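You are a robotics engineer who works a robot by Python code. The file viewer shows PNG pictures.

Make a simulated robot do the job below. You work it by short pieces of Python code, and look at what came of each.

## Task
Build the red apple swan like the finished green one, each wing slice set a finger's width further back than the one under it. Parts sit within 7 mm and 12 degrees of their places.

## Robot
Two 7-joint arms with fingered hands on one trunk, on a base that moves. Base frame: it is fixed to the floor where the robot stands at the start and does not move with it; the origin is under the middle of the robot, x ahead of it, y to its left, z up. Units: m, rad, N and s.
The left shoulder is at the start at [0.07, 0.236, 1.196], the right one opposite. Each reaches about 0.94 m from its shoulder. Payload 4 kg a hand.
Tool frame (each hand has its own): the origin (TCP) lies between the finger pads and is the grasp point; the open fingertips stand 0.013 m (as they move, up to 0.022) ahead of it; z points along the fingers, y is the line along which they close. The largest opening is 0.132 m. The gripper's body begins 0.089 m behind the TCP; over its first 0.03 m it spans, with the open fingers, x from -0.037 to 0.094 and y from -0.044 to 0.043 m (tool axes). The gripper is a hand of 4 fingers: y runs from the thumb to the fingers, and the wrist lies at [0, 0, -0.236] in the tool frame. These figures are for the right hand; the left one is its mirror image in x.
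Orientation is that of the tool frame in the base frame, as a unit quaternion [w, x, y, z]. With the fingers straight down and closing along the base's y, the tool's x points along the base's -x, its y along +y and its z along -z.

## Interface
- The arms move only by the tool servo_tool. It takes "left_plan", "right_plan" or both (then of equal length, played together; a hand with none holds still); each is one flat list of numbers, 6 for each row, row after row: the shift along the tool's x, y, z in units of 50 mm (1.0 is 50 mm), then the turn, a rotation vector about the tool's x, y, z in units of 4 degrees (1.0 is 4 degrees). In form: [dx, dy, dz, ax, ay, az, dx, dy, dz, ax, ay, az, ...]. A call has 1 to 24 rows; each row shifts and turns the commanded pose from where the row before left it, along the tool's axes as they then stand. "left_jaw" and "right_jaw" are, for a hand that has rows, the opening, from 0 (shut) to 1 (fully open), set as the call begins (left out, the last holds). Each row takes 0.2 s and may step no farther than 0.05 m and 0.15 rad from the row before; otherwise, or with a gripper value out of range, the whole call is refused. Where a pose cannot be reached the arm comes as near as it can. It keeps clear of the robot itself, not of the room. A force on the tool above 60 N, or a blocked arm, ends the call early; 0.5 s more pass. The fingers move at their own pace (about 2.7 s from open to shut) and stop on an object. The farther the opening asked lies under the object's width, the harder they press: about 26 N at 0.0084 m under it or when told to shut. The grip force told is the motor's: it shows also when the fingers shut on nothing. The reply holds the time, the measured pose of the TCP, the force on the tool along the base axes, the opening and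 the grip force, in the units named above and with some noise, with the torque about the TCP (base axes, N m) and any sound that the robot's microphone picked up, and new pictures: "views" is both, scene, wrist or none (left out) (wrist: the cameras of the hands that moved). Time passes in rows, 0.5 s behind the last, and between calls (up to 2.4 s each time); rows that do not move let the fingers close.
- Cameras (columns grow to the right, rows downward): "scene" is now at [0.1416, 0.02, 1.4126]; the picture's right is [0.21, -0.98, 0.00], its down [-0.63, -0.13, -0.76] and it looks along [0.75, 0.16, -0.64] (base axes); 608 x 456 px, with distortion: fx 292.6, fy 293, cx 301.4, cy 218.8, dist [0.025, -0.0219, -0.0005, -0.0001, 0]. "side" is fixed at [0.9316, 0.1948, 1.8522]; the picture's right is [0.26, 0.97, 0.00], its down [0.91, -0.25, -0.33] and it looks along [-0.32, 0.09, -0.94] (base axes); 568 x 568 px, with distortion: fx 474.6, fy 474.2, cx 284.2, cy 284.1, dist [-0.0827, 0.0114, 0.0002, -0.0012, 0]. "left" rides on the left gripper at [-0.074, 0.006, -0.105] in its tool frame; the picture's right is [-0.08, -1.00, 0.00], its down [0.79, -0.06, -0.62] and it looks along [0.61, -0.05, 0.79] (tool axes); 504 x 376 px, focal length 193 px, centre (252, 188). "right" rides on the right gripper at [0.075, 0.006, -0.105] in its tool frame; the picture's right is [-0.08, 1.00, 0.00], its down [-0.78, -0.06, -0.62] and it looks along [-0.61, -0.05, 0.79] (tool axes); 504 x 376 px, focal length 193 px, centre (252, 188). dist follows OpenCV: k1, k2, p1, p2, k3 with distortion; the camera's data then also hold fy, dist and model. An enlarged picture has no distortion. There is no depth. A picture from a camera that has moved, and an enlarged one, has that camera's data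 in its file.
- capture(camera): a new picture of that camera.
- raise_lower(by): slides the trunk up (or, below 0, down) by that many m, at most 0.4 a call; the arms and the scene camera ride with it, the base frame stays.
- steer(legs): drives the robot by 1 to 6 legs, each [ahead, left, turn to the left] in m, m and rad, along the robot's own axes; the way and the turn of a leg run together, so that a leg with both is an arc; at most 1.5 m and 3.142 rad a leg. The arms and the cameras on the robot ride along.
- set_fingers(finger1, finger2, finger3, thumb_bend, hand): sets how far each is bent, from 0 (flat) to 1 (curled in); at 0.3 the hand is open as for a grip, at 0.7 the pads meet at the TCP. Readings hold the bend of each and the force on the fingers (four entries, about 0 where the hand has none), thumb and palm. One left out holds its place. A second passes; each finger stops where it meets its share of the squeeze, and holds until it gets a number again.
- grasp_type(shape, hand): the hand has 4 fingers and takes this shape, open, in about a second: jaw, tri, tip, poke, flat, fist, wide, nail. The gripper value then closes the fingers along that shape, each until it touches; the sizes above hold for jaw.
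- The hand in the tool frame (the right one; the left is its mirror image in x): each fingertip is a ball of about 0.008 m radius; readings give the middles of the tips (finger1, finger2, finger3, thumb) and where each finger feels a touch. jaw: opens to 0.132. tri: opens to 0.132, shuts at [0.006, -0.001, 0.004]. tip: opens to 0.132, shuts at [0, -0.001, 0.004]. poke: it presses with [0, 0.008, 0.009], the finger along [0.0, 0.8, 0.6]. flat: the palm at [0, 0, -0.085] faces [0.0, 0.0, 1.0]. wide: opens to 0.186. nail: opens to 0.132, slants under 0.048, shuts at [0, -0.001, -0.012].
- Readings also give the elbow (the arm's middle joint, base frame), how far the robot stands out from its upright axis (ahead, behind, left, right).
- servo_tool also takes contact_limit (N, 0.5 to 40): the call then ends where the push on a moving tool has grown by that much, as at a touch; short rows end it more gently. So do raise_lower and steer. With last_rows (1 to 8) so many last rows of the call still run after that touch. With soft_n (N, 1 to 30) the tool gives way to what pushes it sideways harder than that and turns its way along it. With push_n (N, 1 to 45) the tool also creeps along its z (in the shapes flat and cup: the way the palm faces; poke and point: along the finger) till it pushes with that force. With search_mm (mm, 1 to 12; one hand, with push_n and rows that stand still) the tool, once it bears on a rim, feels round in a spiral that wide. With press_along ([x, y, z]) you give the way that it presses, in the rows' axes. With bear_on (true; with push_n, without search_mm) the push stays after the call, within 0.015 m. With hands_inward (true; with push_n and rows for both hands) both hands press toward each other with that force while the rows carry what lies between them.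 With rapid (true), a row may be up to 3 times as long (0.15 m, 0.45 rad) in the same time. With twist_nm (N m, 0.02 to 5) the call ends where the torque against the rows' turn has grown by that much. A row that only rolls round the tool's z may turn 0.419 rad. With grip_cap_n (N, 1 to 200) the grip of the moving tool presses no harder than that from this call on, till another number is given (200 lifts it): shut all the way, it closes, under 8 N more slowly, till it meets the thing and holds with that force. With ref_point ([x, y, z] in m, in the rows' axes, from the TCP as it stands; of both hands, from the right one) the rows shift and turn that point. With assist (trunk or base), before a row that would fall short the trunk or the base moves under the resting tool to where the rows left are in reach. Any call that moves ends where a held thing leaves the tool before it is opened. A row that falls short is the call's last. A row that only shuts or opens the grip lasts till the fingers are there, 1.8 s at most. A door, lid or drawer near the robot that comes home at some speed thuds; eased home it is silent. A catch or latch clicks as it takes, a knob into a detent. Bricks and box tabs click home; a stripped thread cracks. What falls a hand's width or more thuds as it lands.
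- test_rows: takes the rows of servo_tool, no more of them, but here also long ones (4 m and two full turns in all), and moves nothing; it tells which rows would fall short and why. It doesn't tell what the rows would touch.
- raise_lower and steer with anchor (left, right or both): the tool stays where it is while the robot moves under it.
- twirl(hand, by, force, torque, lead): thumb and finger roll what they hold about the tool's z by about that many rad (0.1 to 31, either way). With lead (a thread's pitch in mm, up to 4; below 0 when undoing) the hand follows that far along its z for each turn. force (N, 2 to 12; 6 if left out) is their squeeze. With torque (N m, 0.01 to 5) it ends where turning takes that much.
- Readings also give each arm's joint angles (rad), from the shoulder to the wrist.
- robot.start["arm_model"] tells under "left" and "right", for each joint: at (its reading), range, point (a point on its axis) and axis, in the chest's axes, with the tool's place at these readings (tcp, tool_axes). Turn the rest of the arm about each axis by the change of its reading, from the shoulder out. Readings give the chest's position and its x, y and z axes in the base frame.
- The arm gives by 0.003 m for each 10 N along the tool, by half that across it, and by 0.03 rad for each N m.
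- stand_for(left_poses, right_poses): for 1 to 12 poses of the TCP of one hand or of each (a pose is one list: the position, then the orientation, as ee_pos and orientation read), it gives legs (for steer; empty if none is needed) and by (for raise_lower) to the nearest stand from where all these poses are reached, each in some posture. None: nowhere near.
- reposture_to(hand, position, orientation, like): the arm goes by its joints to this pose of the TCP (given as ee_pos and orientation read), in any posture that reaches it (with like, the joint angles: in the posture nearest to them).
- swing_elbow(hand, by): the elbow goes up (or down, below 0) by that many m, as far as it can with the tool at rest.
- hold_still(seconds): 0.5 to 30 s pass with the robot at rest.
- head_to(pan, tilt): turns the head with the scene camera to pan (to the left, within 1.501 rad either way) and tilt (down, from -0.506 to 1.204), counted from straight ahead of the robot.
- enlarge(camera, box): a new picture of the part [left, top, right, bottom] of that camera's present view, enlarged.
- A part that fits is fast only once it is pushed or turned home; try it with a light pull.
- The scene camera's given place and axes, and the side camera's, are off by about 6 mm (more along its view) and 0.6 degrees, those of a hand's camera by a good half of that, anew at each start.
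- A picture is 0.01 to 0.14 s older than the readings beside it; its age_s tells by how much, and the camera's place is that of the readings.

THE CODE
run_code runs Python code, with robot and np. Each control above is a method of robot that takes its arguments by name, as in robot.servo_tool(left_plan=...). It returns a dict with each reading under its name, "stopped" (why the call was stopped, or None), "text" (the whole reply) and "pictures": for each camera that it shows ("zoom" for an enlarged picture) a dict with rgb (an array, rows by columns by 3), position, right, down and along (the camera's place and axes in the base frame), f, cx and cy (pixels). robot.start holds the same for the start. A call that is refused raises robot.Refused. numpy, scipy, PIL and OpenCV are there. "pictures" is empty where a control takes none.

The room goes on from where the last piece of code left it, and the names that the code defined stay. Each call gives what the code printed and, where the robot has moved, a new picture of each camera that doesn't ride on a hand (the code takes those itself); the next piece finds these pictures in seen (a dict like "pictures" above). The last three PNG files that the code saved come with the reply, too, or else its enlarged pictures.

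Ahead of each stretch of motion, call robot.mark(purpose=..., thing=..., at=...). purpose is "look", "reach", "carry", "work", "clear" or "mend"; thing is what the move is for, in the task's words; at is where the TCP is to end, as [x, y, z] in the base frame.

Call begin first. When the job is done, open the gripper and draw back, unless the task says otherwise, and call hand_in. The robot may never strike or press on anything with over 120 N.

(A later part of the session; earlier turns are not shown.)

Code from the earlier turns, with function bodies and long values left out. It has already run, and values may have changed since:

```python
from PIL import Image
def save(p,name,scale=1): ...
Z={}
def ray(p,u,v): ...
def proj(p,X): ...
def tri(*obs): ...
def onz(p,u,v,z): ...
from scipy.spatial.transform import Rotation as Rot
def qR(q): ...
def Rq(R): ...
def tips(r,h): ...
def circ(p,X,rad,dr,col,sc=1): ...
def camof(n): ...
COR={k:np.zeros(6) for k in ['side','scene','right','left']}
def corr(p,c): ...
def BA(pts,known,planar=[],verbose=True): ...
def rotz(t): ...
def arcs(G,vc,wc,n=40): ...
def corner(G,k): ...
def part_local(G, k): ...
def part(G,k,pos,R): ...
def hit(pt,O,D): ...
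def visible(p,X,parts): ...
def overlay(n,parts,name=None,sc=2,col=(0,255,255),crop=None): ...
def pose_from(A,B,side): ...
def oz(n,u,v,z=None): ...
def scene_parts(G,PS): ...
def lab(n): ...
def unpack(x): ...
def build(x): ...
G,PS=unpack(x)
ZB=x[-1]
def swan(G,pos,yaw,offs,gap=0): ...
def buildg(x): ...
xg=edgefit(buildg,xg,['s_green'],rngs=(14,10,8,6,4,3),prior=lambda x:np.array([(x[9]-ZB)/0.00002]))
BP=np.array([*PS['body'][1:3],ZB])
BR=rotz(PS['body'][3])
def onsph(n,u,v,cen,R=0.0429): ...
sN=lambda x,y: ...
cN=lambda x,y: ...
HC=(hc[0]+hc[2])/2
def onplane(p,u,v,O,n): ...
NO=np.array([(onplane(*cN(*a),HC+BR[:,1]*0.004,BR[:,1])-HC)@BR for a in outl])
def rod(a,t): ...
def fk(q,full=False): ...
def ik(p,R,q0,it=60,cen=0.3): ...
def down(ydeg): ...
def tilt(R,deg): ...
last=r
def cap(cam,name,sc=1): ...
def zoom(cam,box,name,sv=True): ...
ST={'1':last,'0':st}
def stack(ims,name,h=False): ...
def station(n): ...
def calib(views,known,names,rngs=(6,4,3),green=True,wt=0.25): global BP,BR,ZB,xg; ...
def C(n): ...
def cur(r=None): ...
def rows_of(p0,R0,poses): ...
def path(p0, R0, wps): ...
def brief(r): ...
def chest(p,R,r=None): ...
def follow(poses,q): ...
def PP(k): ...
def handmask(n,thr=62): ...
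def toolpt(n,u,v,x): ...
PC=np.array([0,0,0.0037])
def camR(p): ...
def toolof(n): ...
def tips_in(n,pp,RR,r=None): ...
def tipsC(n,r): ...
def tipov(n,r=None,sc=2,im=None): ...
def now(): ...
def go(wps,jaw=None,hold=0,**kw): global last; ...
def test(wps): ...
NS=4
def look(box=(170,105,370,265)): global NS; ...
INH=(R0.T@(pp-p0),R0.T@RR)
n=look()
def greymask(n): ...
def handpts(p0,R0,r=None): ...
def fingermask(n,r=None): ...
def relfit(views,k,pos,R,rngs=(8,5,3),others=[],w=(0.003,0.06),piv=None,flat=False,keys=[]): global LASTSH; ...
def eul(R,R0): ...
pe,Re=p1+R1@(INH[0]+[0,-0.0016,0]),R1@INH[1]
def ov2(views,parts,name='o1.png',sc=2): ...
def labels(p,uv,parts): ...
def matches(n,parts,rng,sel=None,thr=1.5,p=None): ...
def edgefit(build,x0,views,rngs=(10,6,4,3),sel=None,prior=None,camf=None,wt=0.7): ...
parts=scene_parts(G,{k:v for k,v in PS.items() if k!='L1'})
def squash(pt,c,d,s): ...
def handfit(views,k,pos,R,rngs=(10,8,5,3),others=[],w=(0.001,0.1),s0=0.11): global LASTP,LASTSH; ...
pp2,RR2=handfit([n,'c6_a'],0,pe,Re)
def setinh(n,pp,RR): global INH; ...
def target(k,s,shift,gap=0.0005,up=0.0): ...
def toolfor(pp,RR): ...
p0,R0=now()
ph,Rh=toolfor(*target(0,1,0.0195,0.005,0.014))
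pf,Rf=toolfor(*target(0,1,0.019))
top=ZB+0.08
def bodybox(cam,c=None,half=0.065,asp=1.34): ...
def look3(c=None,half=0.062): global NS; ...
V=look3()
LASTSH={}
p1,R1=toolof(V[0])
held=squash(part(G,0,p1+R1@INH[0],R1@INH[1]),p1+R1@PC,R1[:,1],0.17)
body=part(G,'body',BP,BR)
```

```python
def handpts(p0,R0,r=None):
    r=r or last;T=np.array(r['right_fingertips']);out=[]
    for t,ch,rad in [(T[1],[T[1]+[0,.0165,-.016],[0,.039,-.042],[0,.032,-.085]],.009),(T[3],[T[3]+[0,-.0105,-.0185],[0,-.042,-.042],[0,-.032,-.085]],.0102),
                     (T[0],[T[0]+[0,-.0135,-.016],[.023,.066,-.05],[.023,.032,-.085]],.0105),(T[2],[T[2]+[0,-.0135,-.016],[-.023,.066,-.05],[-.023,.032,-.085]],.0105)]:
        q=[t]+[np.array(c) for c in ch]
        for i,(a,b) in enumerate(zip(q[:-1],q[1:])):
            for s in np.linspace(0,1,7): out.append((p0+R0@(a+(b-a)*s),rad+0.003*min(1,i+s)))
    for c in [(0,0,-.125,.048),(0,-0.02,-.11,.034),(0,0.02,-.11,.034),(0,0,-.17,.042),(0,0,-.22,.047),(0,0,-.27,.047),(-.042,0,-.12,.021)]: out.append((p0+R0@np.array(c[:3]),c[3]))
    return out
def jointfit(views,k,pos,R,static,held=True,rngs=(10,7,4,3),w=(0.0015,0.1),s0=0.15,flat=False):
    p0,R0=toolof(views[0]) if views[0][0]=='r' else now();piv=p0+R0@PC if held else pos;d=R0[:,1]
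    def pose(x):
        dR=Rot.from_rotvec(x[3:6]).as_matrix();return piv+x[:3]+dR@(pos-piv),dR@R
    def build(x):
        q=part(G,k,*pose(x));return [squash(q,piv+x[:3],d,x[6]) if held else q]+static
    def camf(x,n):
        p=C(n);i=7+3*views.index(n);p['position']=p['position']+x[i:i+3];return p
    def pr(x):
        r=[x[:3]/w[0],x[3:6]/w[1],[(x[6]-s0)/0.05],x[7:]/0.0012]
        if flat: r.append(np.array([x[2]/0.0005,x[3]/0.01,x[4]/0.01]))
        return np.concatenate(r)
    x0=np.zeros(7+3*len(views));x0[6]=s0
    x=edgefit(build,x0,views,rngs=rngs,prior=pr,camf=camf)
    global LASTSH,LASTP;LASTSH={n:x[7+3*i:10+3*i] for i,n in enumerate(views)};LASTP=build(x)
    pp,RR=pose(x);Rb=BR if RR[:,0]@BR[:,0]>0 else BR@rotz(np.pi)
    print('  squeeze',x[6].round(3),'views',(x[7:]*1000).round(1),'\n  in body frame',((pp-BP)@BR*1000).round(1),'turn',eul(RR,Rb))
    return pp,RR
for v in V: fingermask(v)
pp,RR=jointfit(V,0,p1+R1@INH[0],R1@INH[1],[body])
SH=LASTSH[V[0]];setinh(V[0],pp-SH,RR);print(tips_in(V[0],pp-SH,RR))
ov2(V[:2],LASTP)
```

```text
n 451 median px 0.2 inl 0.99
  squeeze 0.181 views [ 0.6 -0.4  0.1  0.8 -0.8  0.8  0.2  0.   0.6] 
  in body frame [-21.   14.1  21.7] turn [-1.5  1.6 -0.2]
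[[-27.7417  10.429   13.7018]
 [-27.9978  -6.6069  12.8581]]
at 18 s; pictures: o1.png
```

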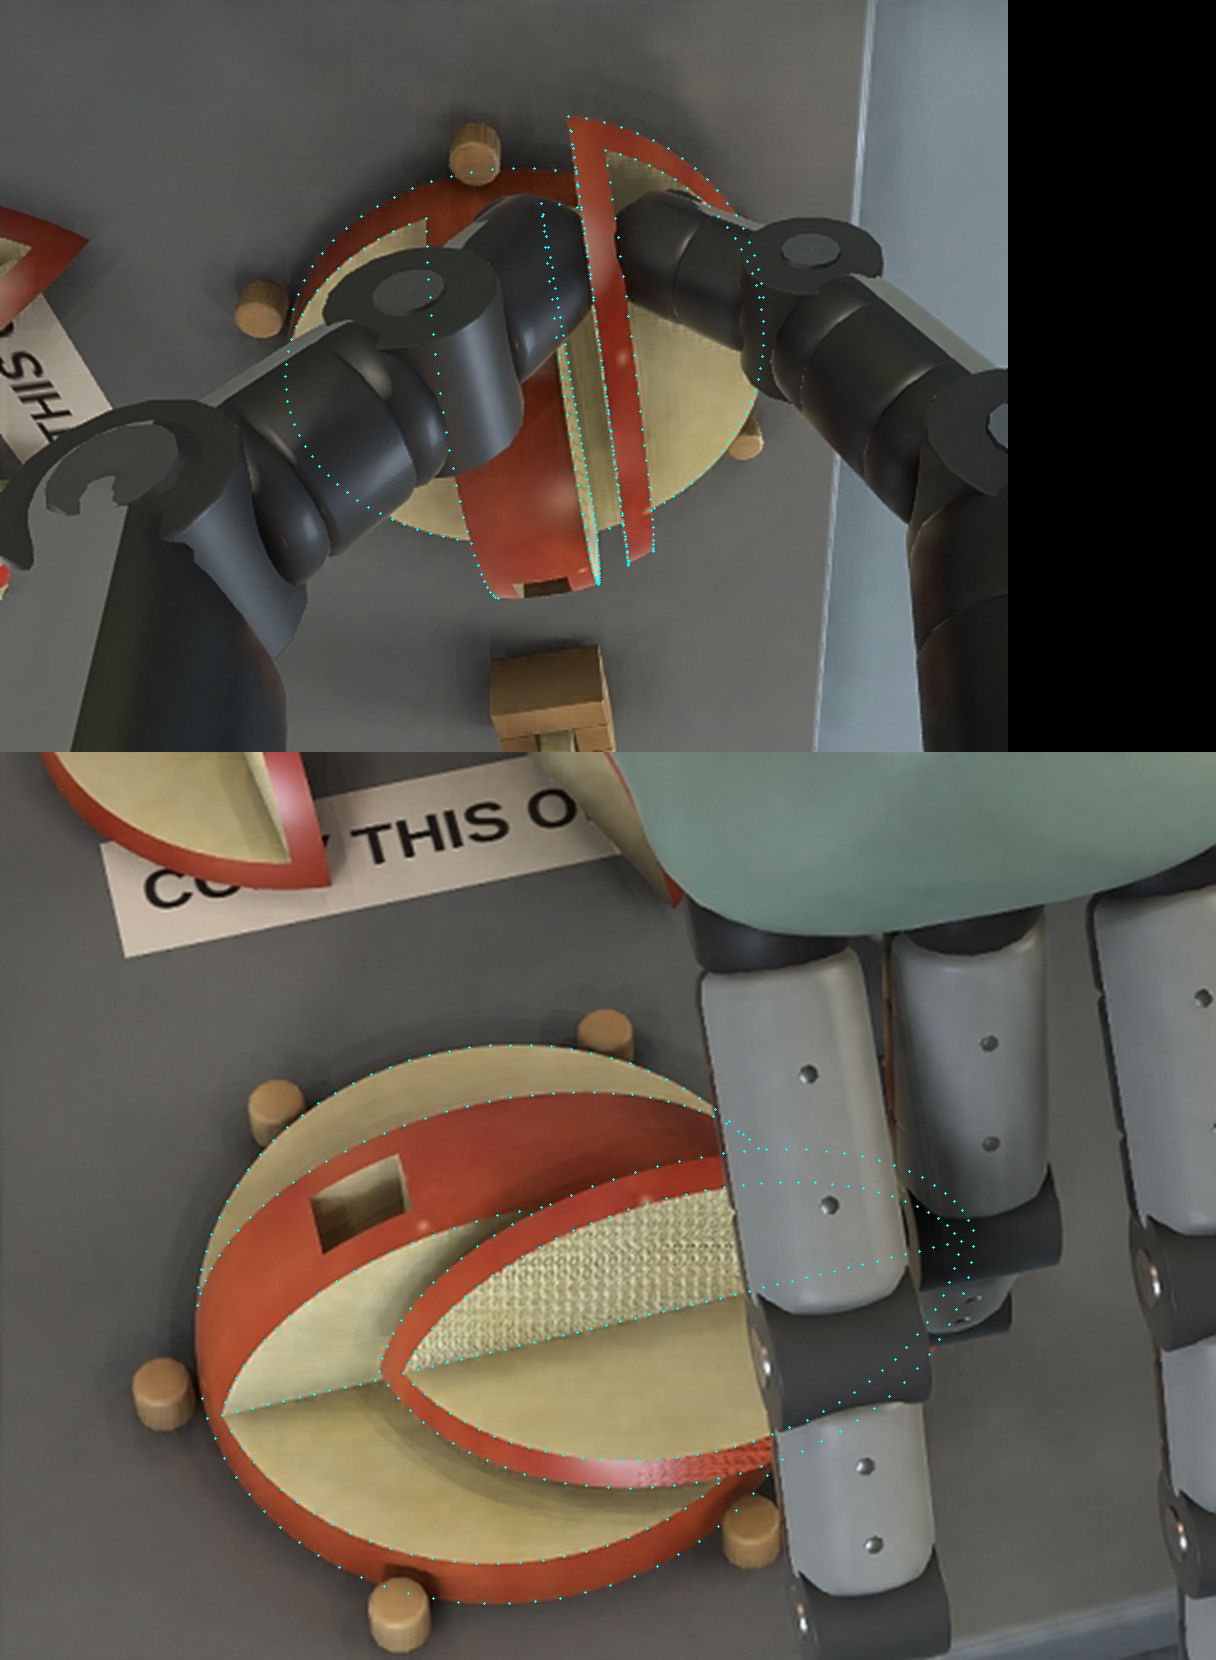

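```python
pf,Rf=toolfor(*target(0,1,0.020,0.0006,0.0));pf=pf-SH;pm,_=toolfor(*target(0,1,0.020,0.0018,0.004));pm=pm-SH
r=go([(pm,Rf,3),(pf,Rf,3)],contact_limit=2.5)
V=look3();p1,R1=toolof(V[0])
pp,RR=jointfit(V,0,p1+SH+R1@INH[0],R1@INH[1],[body]);ov2(V[:2],LASTP)
```

```text
t 19.9 stop None p [0.6399 0.1905 0.8631] yaw 188.0 z [-0.1372  0.0431 -0.9896] F [-0.7, -0.9, -0.7] w 0.0003 gf 5.1
  tips [0.0003, 0.007, 0.0049] [0.0005, -0.01, 0.0035] ff [0.1, 4.5, 0.0, 0.0, 4.7, 0.0] q [1.958, 0.691, -2.161, 2.021, -1.098, 0.258, -0.112]
   ["right joints allow a turn about the tool's z of: [3.142, -2.967]"] ['right_touch: [-, [0.0006, 0.0008, 0.0057], -, [0.0006, -0.0027, 0.0056]]']
  err mm [ 1.5 -0.9  2.3] deg [-0.04 -0.16 -0.32]
  n 382 median px 0.16 inl 0.97
  squeeze 0.161 views [-1.3  0.3 -0.9  0.9 -1.2  0.7  0.2 -0.3  0.4] 
  in body frame [-21.    8.3  10.1] turn [-3.   1.7 -1.5]
at 20 s; pictures: scene, side, o1.png
```

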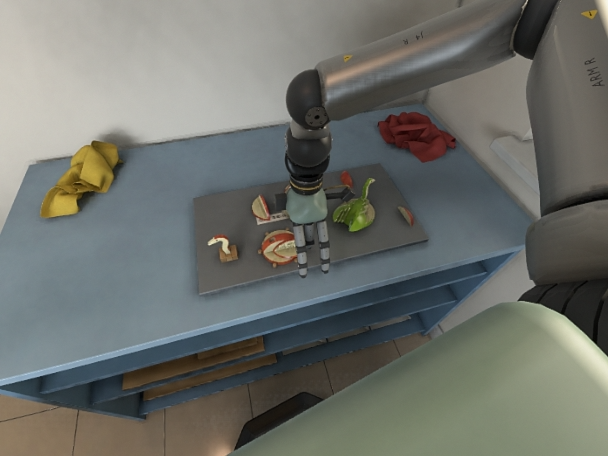

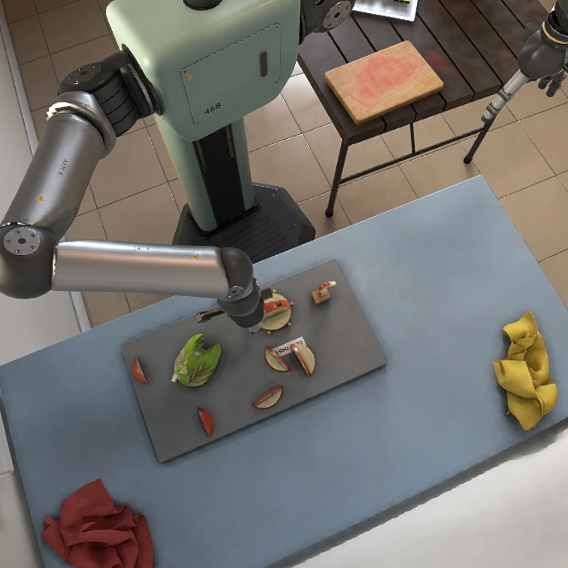

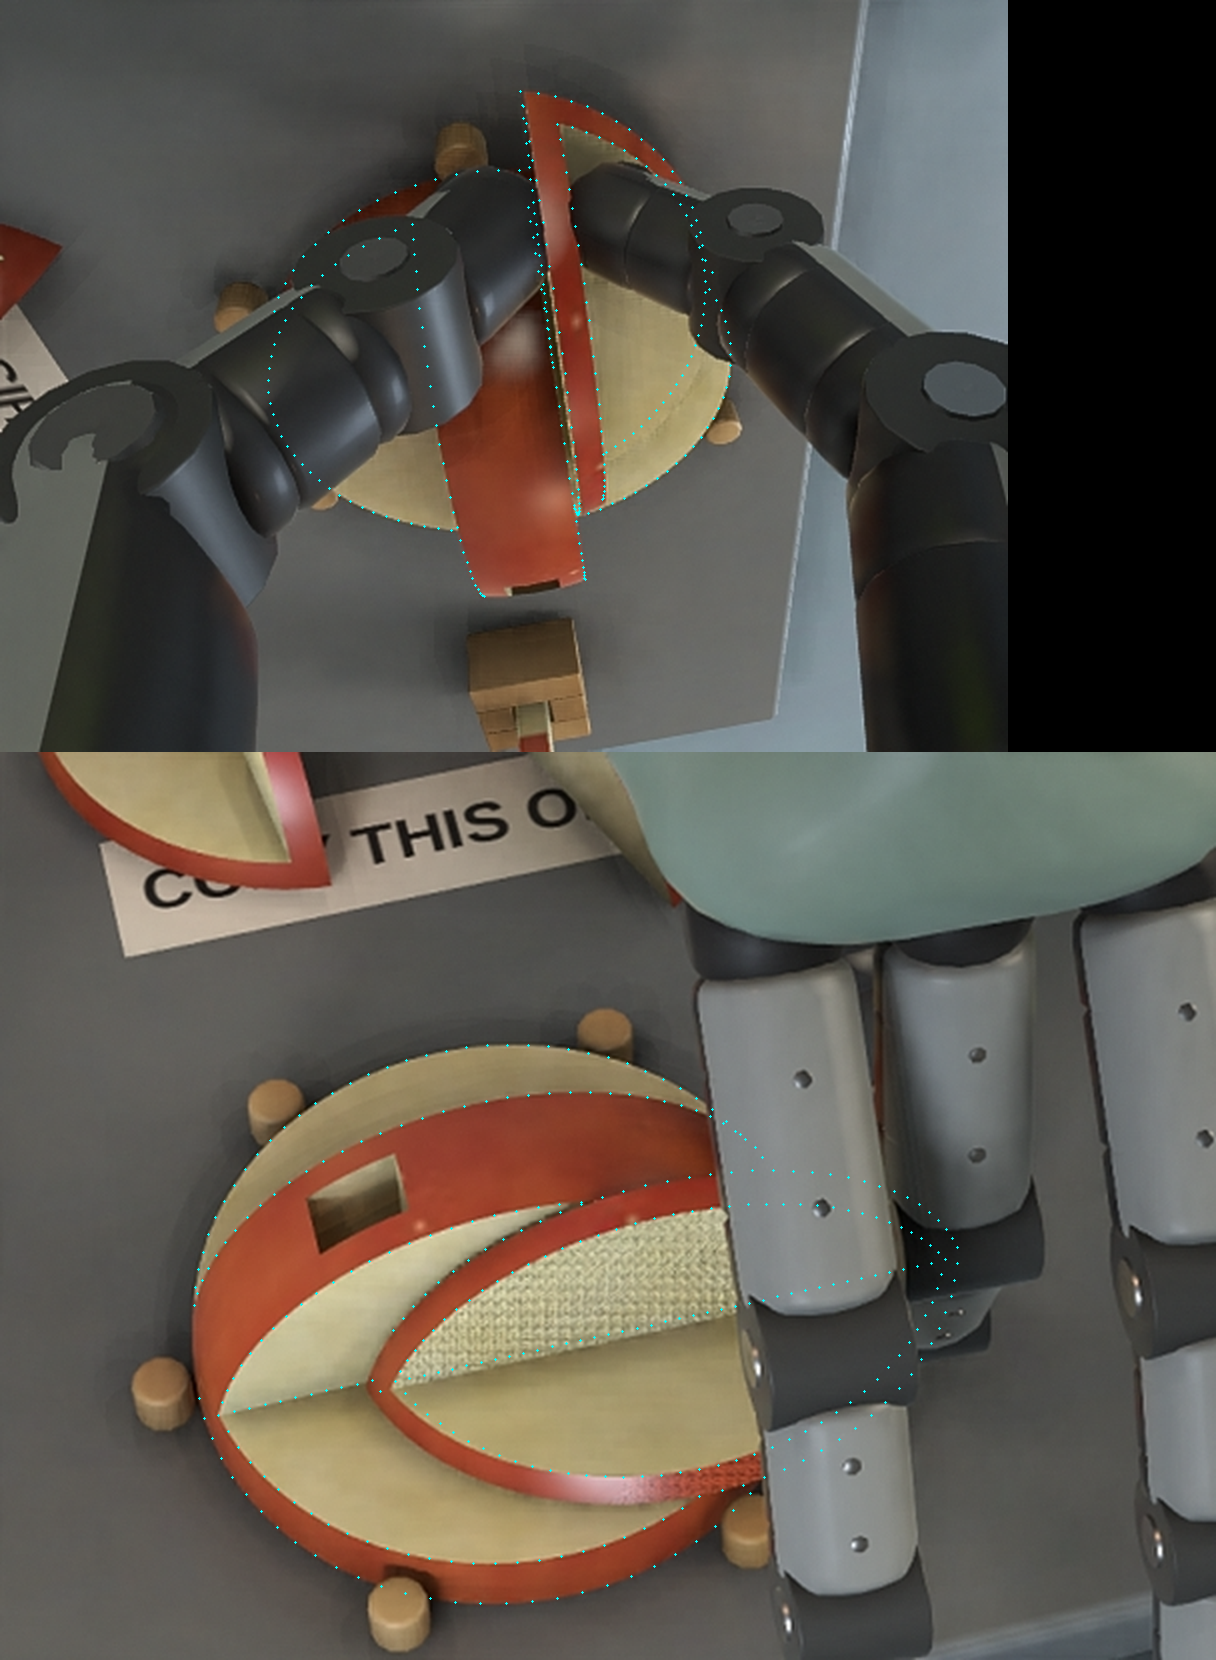

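```python
SH=LASTSH[V[0]];p1,R1=toolof(V[0]);T=(tipsC(V[0],last)[[1,3]]+SH-BP)@BR*1000;print(T)
Rp=tilt(down(np.degrees(PS['body'][3])+90),-4.5)
def ballto(uvw,R,y,z=0.0043):  # TCP that puts the tip ball (tool y, z) at body-frame uvw (mm)
    return BP+BR@(np.array(uvw)/1000)-R@np.array([0,y,z])
pb=p1+BR@np.array([-0.013,0,0.001])
ps=ballto([-69,15,20.5],Rp,0.0135)-SH
robot.mark(purpose='work',thing='large red wing slice',at=[float(a) for a in ballto([-56.6,15,20],Rp,0.0135)])
r=go([(p1,R1,3),(pb,R1,2),(p1+BR@np.array([-0.020,-0.002,0.0005]),Rp,1),(ps,Rp,2)],jaw=0.08)
def refit_body(views,static_extra=lambda:[]):
    global BP,BR
    # the side camera is fixed: take the body's small shifts from it
    def build(x): return [part(G,'body',BP+np.array([x[0],x[1],0]),rotz(x[2])@BR)]+static_extra()
    x=edgefit(build,np.zeros(3),views,rngs=(6,4,3),sel=[0],prior=lambda x:x/np.array([.003,.003,.05]))
    return x
V=look3();print('body shift',refit_body([V[2]]),'before',refit_body(['s7_a']))
pp,RR=jointfit(V,0,*target(0,1,0.021,0),[body],held=False,flat=True,w=(0.003,0.1));ov2(V[:2],LASTP)
SH=LASTSH[V[0]];print((tipsC(V[0],last)[[1,3]]+SH-BP)@BR*1000)
```

```text
[[-47.892   20.4107  23.9221]
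 [-48.2444   3.3743  23.1251]]
t 22.9 stop None p [0.6543 0.1707 0.8577] yaw 188.0 z [-0.0803 -0.0071 -0.9967] F [0.6, -0.9, 0.1] w 0.0092 gf 0.0
  tips [0.0001, 0.0129, 0.0056] [0.0006, -0.0149, 0.0043] ff [0.1, 0.0, 0.1, 0.0, 0.0, 0.0] q [1.967, 0.693, -2.185, 2.021, -1.133, 0.202, -0.136]
   ["right joints allow a turn about the tool's z of: [3.142, -2.967]"] []
  err mm [-1.2  0.2 -2.3] deg [0.16 0.08 0.12]
  n 99 median px 0.17 inl 0.99
  n 94 median px 0.2 inl 1.0
body shift [-0.      0.0006  0.0031] before [-0.     -0.0001 -0.0003]
  n 486 median px 0.16 inl 0.99
  squeeze 0.15 views [ 0.1 -0.2  0.4  1.2 -1.4  0.2  0.1 -0.7  0.4] 
  in body frame [-20.   10.2   9.1] turn [-0.1  0.1 -0.5]
[[-69.3356  14.3803  18.2039]
 [-69.7729 -13.4361  17.2903]]
at 23 s; pictures: scene, side, o1.png
```

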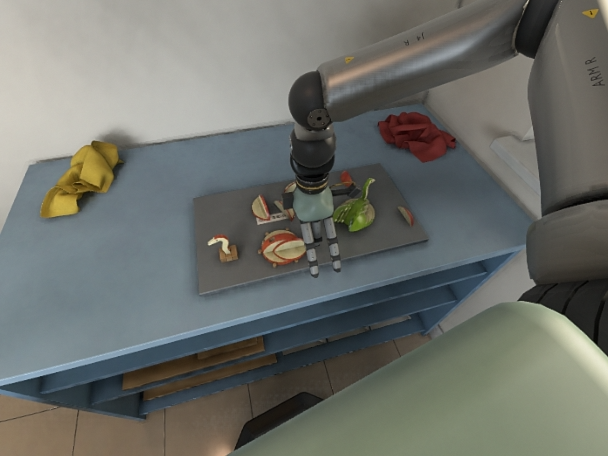

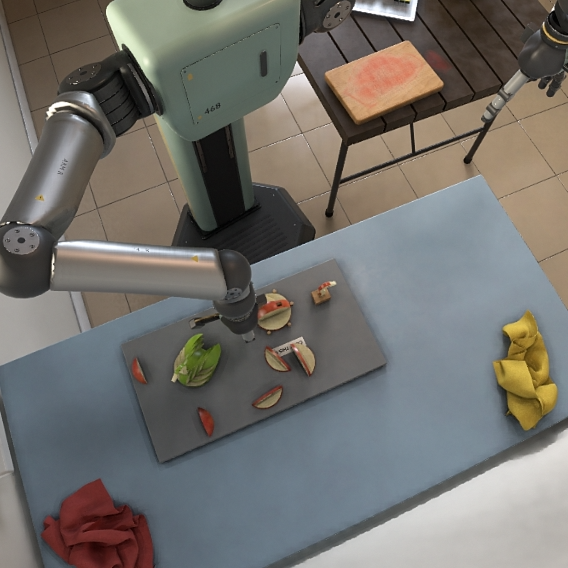

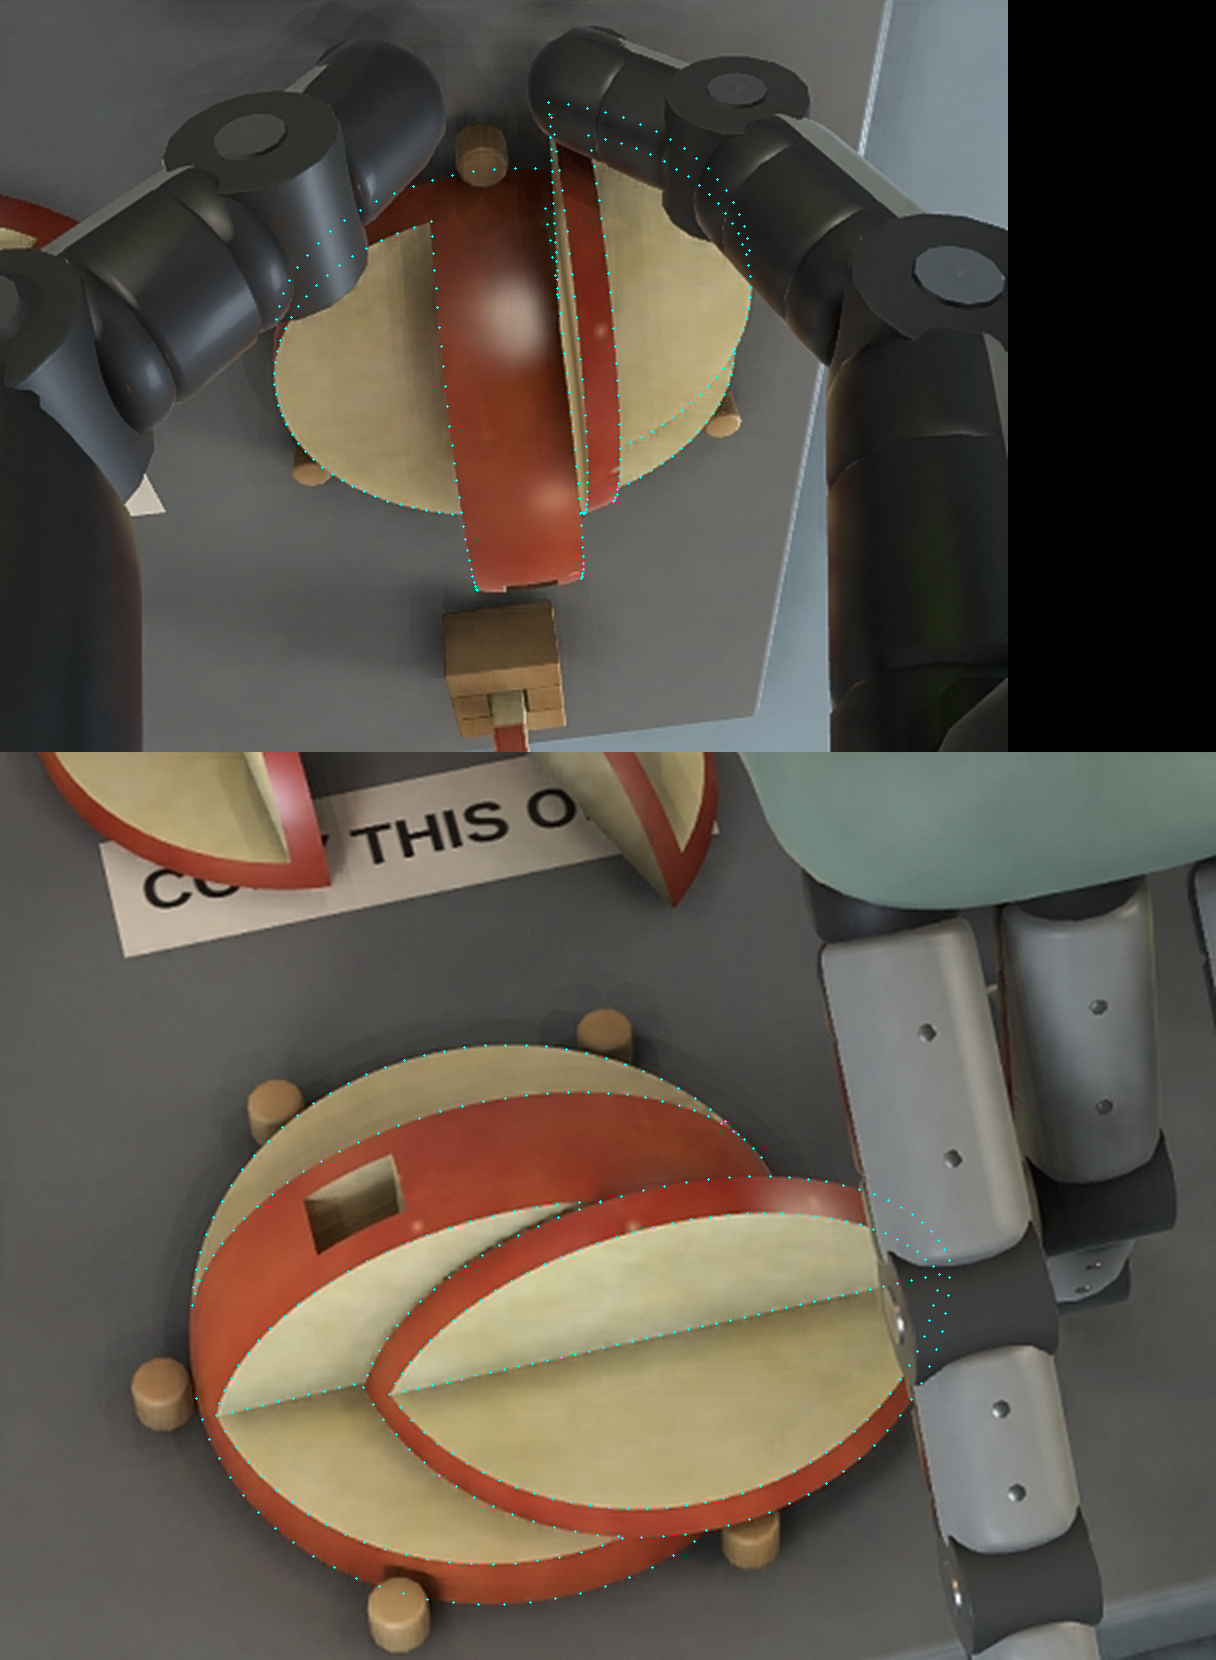

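```python
def updbody(v):
    global BP,BR,body
    x=refit_body([v]);BP=BP+np.array([x[0],x[1],0]);BR=rotz(x[2])@BR;PS['body'][1:]=[BP[0],BP[1],np.arctan2(BR[1,0],BR[0,0])];body=part(G,'body',BP,BR);print('  body moved',(x*[1000,1000,57.3]).round(2))
updbody(V[2])
p1,R1=now()
r=go([(p1+BR@np.array([0.0122,-0.0003,0.0003]),R1,5)],hold=1)
V=look3();updbody(V[2])
pp,RR=jointfit(V,0,*target(0,1,0.0125,0.001),[body],held=False,flat=True,w=(0.003,0.1));ov2(V[1:],LASTP)
SH=LASTSH[V[0]];print((tipsC(V[0],last)[[1,3]]+SH-BP)@BR*1000)
```

```text
n 99 median px 0.17 inl 0.99
  body moved [-0.01  0.59  0.18]
t 24.1 stop None p [0.6536 0.1833 0.8585] yaw 188.0 z [-0.0802 -0.007  -0.9968] F [-0.1, 0.3, 0.5] w 0.0092 gf 0.0
  tips [0.0001, 0.0129, 0.0056] [0.0006, -0.0149, 0.0043] ff [0.0, 0.1, 0.0, 0.0, 0.1, 0.0] q [1.957, 0.661, -2.169, 2.007, -1.133, 0.209, -0.115]
   ["right joints allow a turn about the tool's z of: [3.142, -2.967]"] []
  err mm [ 1.5  0.3 -0.2] deg [ 0.01 -0.06 -0.03]
  n 82 median px 0.16 inl 1.0
  body moved [0.13 0.16 0.07]
  n 429 median px 0.14 inl 0.99
  squeeze 0.15 views [-0.3  0.8  1.5  0.8 -0.8  0.8 -0.   0.  -0. ] 
  in body frame [-12.1  10.7   9.1] turn [-0.1 -0.   3.7]
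[[-56.7435  13.3116  19.3912]
 [-57.3157 -14.5033  18.5058]]
at 24 s; pictures: scene, side
```

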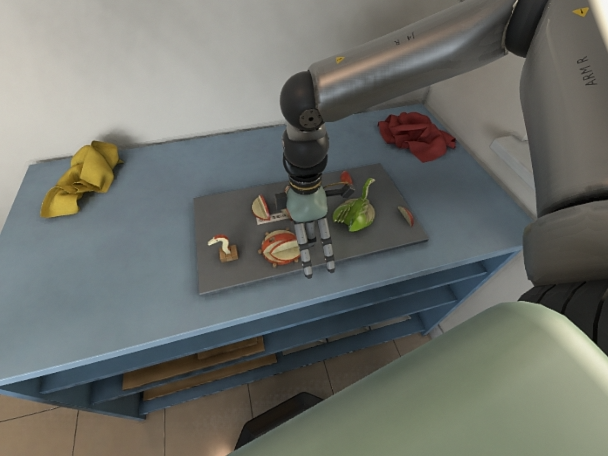

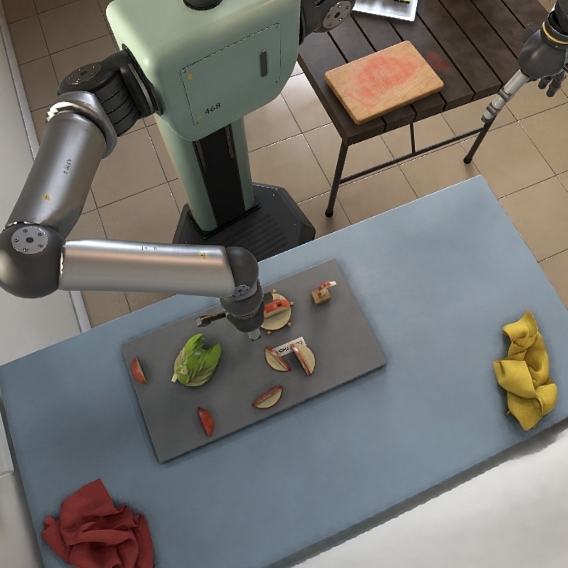

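```python
from scipy.spatial import cKDTree
PLACED={'L1':(0,pp,RR)}
def toolpt(n,u,v,x):
    p0,R0=toolof(n);return ((onplane(C(n),u,v,p0+R0[:,0]*x,R0[:,0])-p0)@R0*1000).round(1)
print('shut: fDIP',toolpt('r7_a',811/2,249/2,.010),'tDIP',toolpt('r7_a',408/2,290/2,.011),'tPIP',toolpt('r7_a',110/2,470/2,.012),'fPIP',toolpt('r8_a',962/2,388/2,.011))
def surf(k):
    cur_,bx,o,_=part_local(G,k);R_=G['a'];g=np.arange(-R_,R_,0.0007);out=[]
    n=48000;i=np.arange(n)+.5;z=1-2*i/n;ph=i*2.399963;S=R_*np.stack([np.sqrt(1-z*z)*np.cos(ph),np.sqrt(1-z*z)*np.sin(ph),z],1)
    for lo,hi in bx:
        lo=np.array(lo);hi=np.array(hi);ins=lambda X:X[((X>=lo-1e-9)&(X<=hi+1e-9)).all(1)&(np.linalg.norm(X,axis=1)<=R_+1e-9)]
        out.append(ins(S));A,B=[a.ravel() for a in np.meshgrid(g,g)]
        for ax in (1,2):
            for c in (lo[ax],hi[ax]):
                if abs(c)<R_: out.append(ins(np.stack([A,np.full_like(A,c),B] if ax==1 else [A,B,np.full_like(A,c)],1)))
    return cKDTree(np.vstack(out+[np.vstack(cur_)])-o)
TREE={k:surf(k) for k in ['body',0,1,2]}
def hand_sph(w):
    # w: opening (m). spheres in the tool frame
    f=w/0.0177;L=lambda a,b:np.array(a)/1000+(np.array(b)-np.array(a))/1000*f;out=[]
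    for nm,ch,rs in [('f',[L([0,7.5,4.6],[0,16.6,4.9]),L([0,24.5,-11],[0,31.5,-12.7]),L([0,39,-41],[0,43,-43.7]),np.array([0,.03,-.085])],[8.2,8,9.3,11]),
                     ('t',[L([0,-10,3.3],[0,-17.5,2.8]),L([0,-20.5,-15.5],[0,-26.4,-17]),L([0,-42,-41],[0,-46,-43]),np.array([0,-.03,-.085])],[9.3,9.3,11,12]),
                     ('s1',[np.array(a)/1000 for a in ([23,101,-11],[23,87,-28],[23,65,-52],[23,30,-85])],[8.6,8.5,9.5,11]),('s3',[np.array(a)/1000 for a in ([-23,101,-11],[-23,87,-28],[-23,65,-52],[-23,30,-85])],[8.6,8.5,9.5,11])]:
        for i in range(3):
            for s in np.linspace(0,1,8,endpoint=False): out.append((nm+('tip' if i==0 and s==0 else 'lnk'),ch[i]+(ch[i+1]-ch[i])*s,(rs[i]+(rs[i+1]-rs[i])*s)/1000))
            if i: out+=[(nm+'knk',ch[i]+[d,0,0],rs[i]/1000) for d in(-.0035,.0035)]
    out+=[('palm',np.array([0,0,-.125]),.046),('cam',np.array([.078,.006,-.11]),.022)]
    return [o[0] for o in out],np.array([o[1] for o in out]),np.array([o[2] for o in out])
LOOSE=['L2','M1','M2','S1','S2']
def world():
    W={'body':('body',BP,BR)};W.update(PLACED);W.update({k:(PS[k][0],*PP(k)) for k in LOOSE})
    Gp=np.array([xg[0],xg[1],ZB]);Gr=rotz(xg[2]);W['g']=('body',Gp,Gr)
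    for s in(1,-1):
        for k in range(3): W[f'g{s}{k}']=(k,Gp+Gr@np.array([-.012*(k+1),s*corner(G,k)[0],corner(G,k)[1]]),Gr if s>0 else Gr@rotz(np.pi))
    return W
def clear(p,R,w,skip=(),lim=0.006,extra={}):
    nm,X,rad=hand_sph(w);X=p+X@R.T;o={}
    for k,(kk,pp_,RR_) in {**world(),**extra}.items():
        if k in skip or np.linalg.norm(pp_-p)>0.2: continue
        d=TREE[kk].query((X-pp_)@RR_)[0]-rad;i=d.argmin()
        if d[i]<lim: o[k]=(nm[i],round(d[i]*1000,1))
    Gp=np.array([xg[0],xg[1],ZB]);Gr=rotz(xg[2])
    for k,Q in [('neck',HC+NO@BR.T),('gneck',Gp+(NO+[.018,-.004,.021])@Gr.T)]:
        if k in skip: continue
        d=cKDTree(Q).query(X)[0]-rad-0.005;i=d.argmin()
        if d[i]<lim: o[k]=(nm[i],round(d[i]*1000,1))
    d=X[:,2]-rad-ZB;i=d.argmin()
    if d[i]<lim: o['board']=(nm[i],round(d[i]*1000,1))
    return o
HC=HC+np.array([PS['L2'][1]-0.7647,PS['L2'][2]-0.2702,0]);HC[2]=ZB
p,R=PP('L2');g=p+R@np.array([0.0285,0.0025,0.0148]);Rg=tilt(down(np.degrees(PS['L2'][3])-90),-4.5);tg=g-Rg@PC
print('pick',clear(tg,Rg,0.0165))
ih=(Rg.T@(p-tg),Rg.T@R);INH=ih
for sh in(.020,.022,.024,.026):
    pf,Rf=toolfor(*target(0,-1,sh));print(sh,clear(pf,Rf,0.001),clear(pf,Rf,0.009))
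```

```text
shut: fDIP [ 10.   23.4 -12.5] tDIP [ 11.  -20.3 -16.7] tPIP [ 12.  -41.6 -42.6] fPIP [ 11.   36.8 -42.9]
pick {'L2': ('ttip', np.float64(0.0)), 'board': ('ttip', np.float64(5.0))}
0.02 {'body': ('ftip', np.float64(2.9)), 'L1': ('flnk', np.float64(0.0))} {'body': ('ftip', np.float64(2.8)), 'L1': ('flnk', np.float64(-1.9))}
0.022 {'body': ('ftip', np.float64(4.7)), 'L1': ('flnk', np.float64(1.2))} {'body': ('ftip', np.float64(4.7)), 'L1': ('flnk', np.float64(-0.8))}
0.024 {'L1': ('flnk', np.float64(2.5))} {'L1': ('flnk', np.float64(0.6))}
0.026 {'L1': ('flnk', np.float64(3.8))} {'L1': ('flnk', np.float64(1.9))}
at 24 s; pictures: none, as the robot has not moved
```

```python
def chk(wps,w,**kw):
    p0,R0=now();o={}
    for i,(p_,R_) in enumerate(path(p0,R0,wps)):
        for k,v in clear(p_,R_,w,**kw).items():
            if k not in o or v[1]<o[k][1]: o[k]=(v[0],float(v[1]),i)
    print('  clearance',o)
p,R=PP('L2');g=p+R@np.array([0.0275,0.0025,0.0162]);Rg=tilt(down(np.degrees(PS['L2'][3])-90),-4.5);tg=g-Rg@PC
p1,R1=now()
w=[(p1+BR@np.array([-0.004,0,0.004]),R1,1),(p1+BR@np.array([-0.005,0,0.045]),tilt(down(195),-4.5),2),((p1+tg)/2+[0,0,0.06],tilt(down(240),-4.5),6),(tg+[-0.003,-0.003,0.048],Rg,6),(tg+[0,0,0.030],Rg,2)]
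chk(w,0.017)
robot.mark(purpose='reach',thing='second large red wing slice',at=[float(a) for a in tg])
r=go(w,jaw=0.125)
def measure(key,half=0.06,cams=(0,)):
    p,R=PP(key);V=look3(p+R@np.array([0,0.01,0.01]),half);V=[V[i] for i in cams]
    oth=[part(G,*v) for k,v in world().items() if k!=key and np.linalg.norm(v[1]-p)<0.12]
    def build(x): return [part(G,PS[key][0],p+x[:3],rotz(x[3])@R)]+oth
    x=edgefit(build,np.zeros(4),V,rngs=(10,7,4,3),sel=[0],prior=lambda x:x/np.array([.002,.002,.0015,.02]))
    global LASTSH;LASTSH={};print('  offset',(x*[1000,1000,1000,57.3]).round(1));ov2(V[:1],build(x))
    return p+x[:3],rotz(x[3])@R,V
pp,RR,V=measure('L2');print(tips_in(V[0],pp,RR))
```

```text
clearance {'L1': ('ftip', 5.7, 0)}
t 28.1 stop None p [0.7881 0.279  0.8869] yaw 285.1 z [ 0.0209 -0.0818 -0.9964] F [-0.2, 0.2, 0.4] w 0.0174 gf 0.1
  tips [0.0, 0.0165, 0.0046] [0.0003, -0.018, 0.0038] ff [0.0, 0.1, 0.0, 0.0, 0.0, 0.0] q [1.937, 0.232, -2.248, 1.361, -1.14, 0.433, -1.997]
   ["right joints allow a turn about the tool's z of: [5.061, -1.222]"] []
  err mm [-2.2  0.1  0.2] deg [-0.16  0.1  -0.11]
  n 97 median px 0.11 inl 1.0
  offset [-0.1 -0.7 -1.1 -0. ]
[[ 25.6202 -12.6427  47.8392]
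 [ 25.9498  21.8092  45.8538]]
at 28 s; pictures: scene, side, o1.png
```

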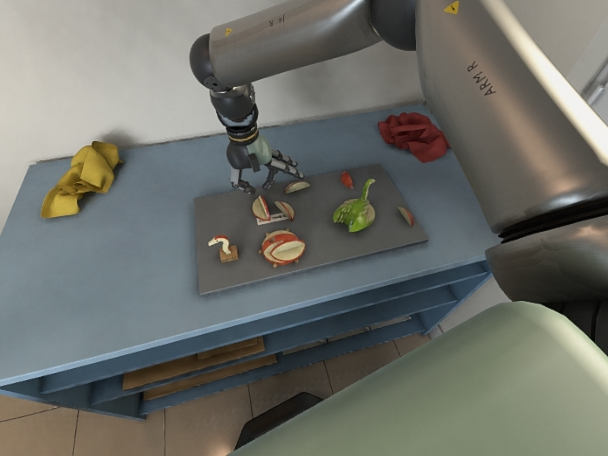

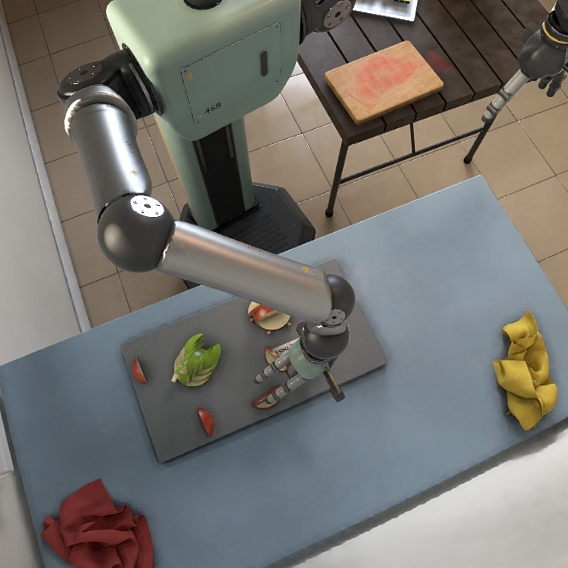

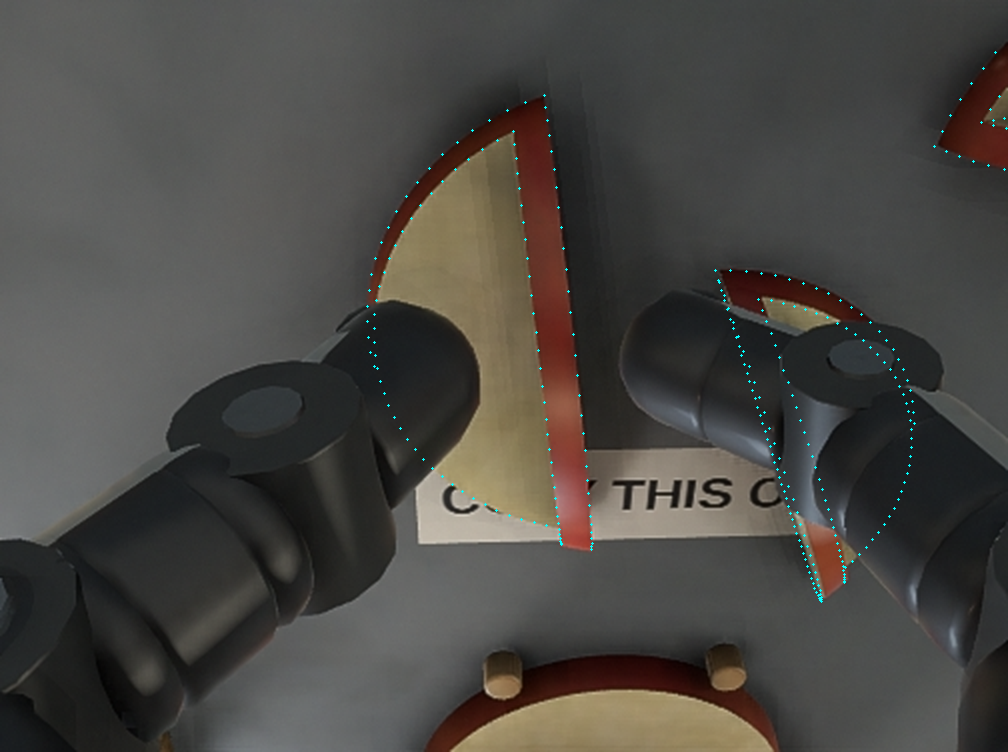

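```python
PC=np.array([0,-0.0006,0.004])
g=pp+RR@np.array([0.0275,0.0025,0.016]);Rg=tilt(down(np.degrees(PS['L2'][3])-90),-2.5);tg=g-Rg@PC
r=go([(tg+[0,0,0.015],Rg,2),(tg,Rg,3)],contact_limit=3)
pp,RR,V=measure('L2');print(tips_in(V[0],pp,RR))
```

```text
t 29.8 stop None p [0.7905 0.2782 0.8543] yaw 285.1 z [ 0.0115 -0.0408 -0.9991] F [0.0, -0.8, 0.8] w 0.0175 gf 0.0
  tips [0.0, 0.0165, 0.0046] [0.0003, -0.018, 0.0038] ff [0.0, 0.1, 0.1, 0.1, 0.6, 0.0] q [1.855, 0.278, -2.197, 1.344, -1.131, 0.361, -2.03]
   ["right joints allow a turn about the tool's z of: [5.236, -1.047]"] ['right_touch: [-, -, -, [-0.0042, -0.0192, 0.0154]]']
  err mm [ 0.2 -0.5  0.4] deg [ 0.14 -0.04 -0.19]
  n 116 median px 0.27 inl 0.88
  offset [-0.8 -1.2 -0.3 -0. ]
[[ 28.331  -14.782   15.7635]
 [ 28.7353  19.7205  15.1324]]
at 30 s; pictures: scene, side, o1.png
```

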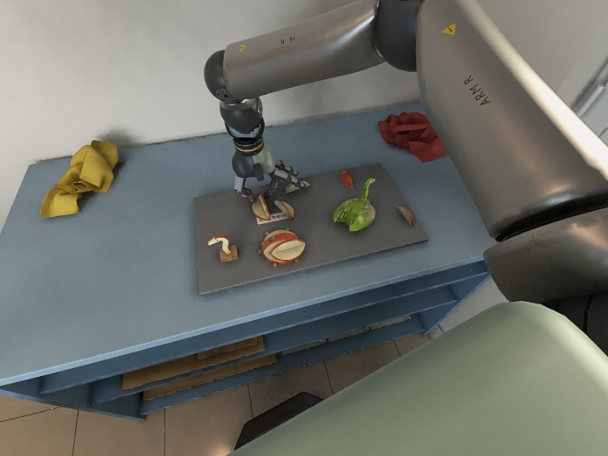

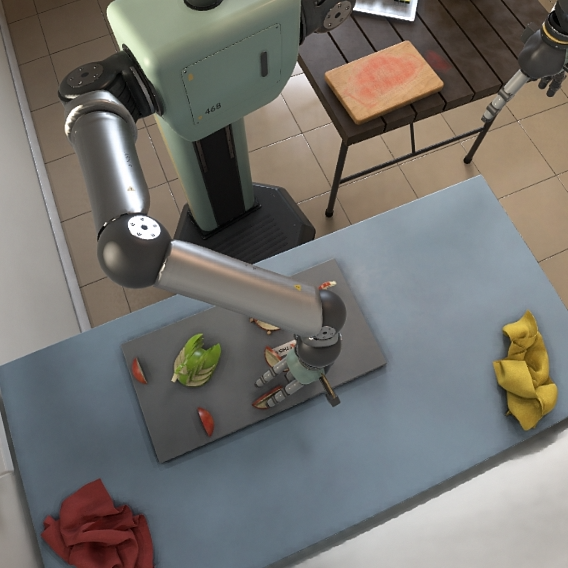

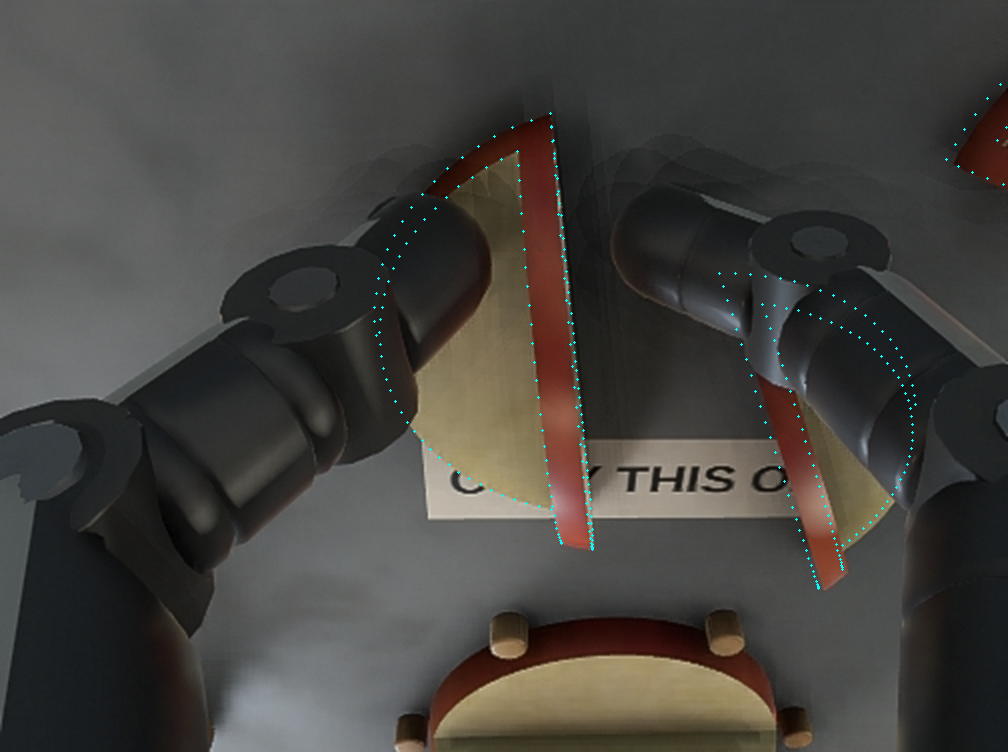

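```python
p1,R1=now()
r=go([(p1+RR@np.array([-0.0015,0.0,0.0016]),R1,1)],jaw=0,hold=5,grip_cap_n=5.5)
setinh(V[0],pp,RR);INH=(INH[0]-R1.T@RR@np.array([-0.0015,0.0,0.0016]),INH[1])
V=look3(pp+[0,0,0.01]);p1,R1=toolof(V[0])
pp2,RR2=handfit(V[:2],0,p1+R1@INH[0],R1@INH[1],s0=0.08);print(tips_in(V[0],pp2,RR2));ov2(V[:2],LASTP)
```

```text
t 31.5 stop None p [0.7901 0.2784 0.8552] yaw 285.1 z [ 0.0115 -0.0408 -0.9991] F [-0.3, -0.4, -0.4] w 0.0031 gf 5.1
  tips [-0.0004, 0.0086, 0.0047] [-0.0001, -0.0089, 0.0027] ff [0.0, 3.9, 0.0, 0.0, 3.9, 0.0] q [1.859, 0.283, -2.194, 1.354, -1.133, 0.358, -2.025]
   ["right joints allow a turn about the tool's z of: [5.236, -1.047]"] ['right_touch: [-, [-0.0001, 0.0028, 0.004], -, [-0.0006, -0.0008, 0.0042]]']
  err mm [ 0.3 -0.8  0.3] deg [-0.06 -0.19 -0.02]
  n 162 median px 0.12 inl 1.0
  squeeze 0.103 shift [-0.2 -1.7  0.2] turn [ 1.7 -0.  -0.5] views [ 0.2 -2.5  0.2]
[[26.7524 -5.1701 16.9748]
 [26.9604 12.429  17.7293]]
at 31 s; pictures: scene, side, o1.png
```

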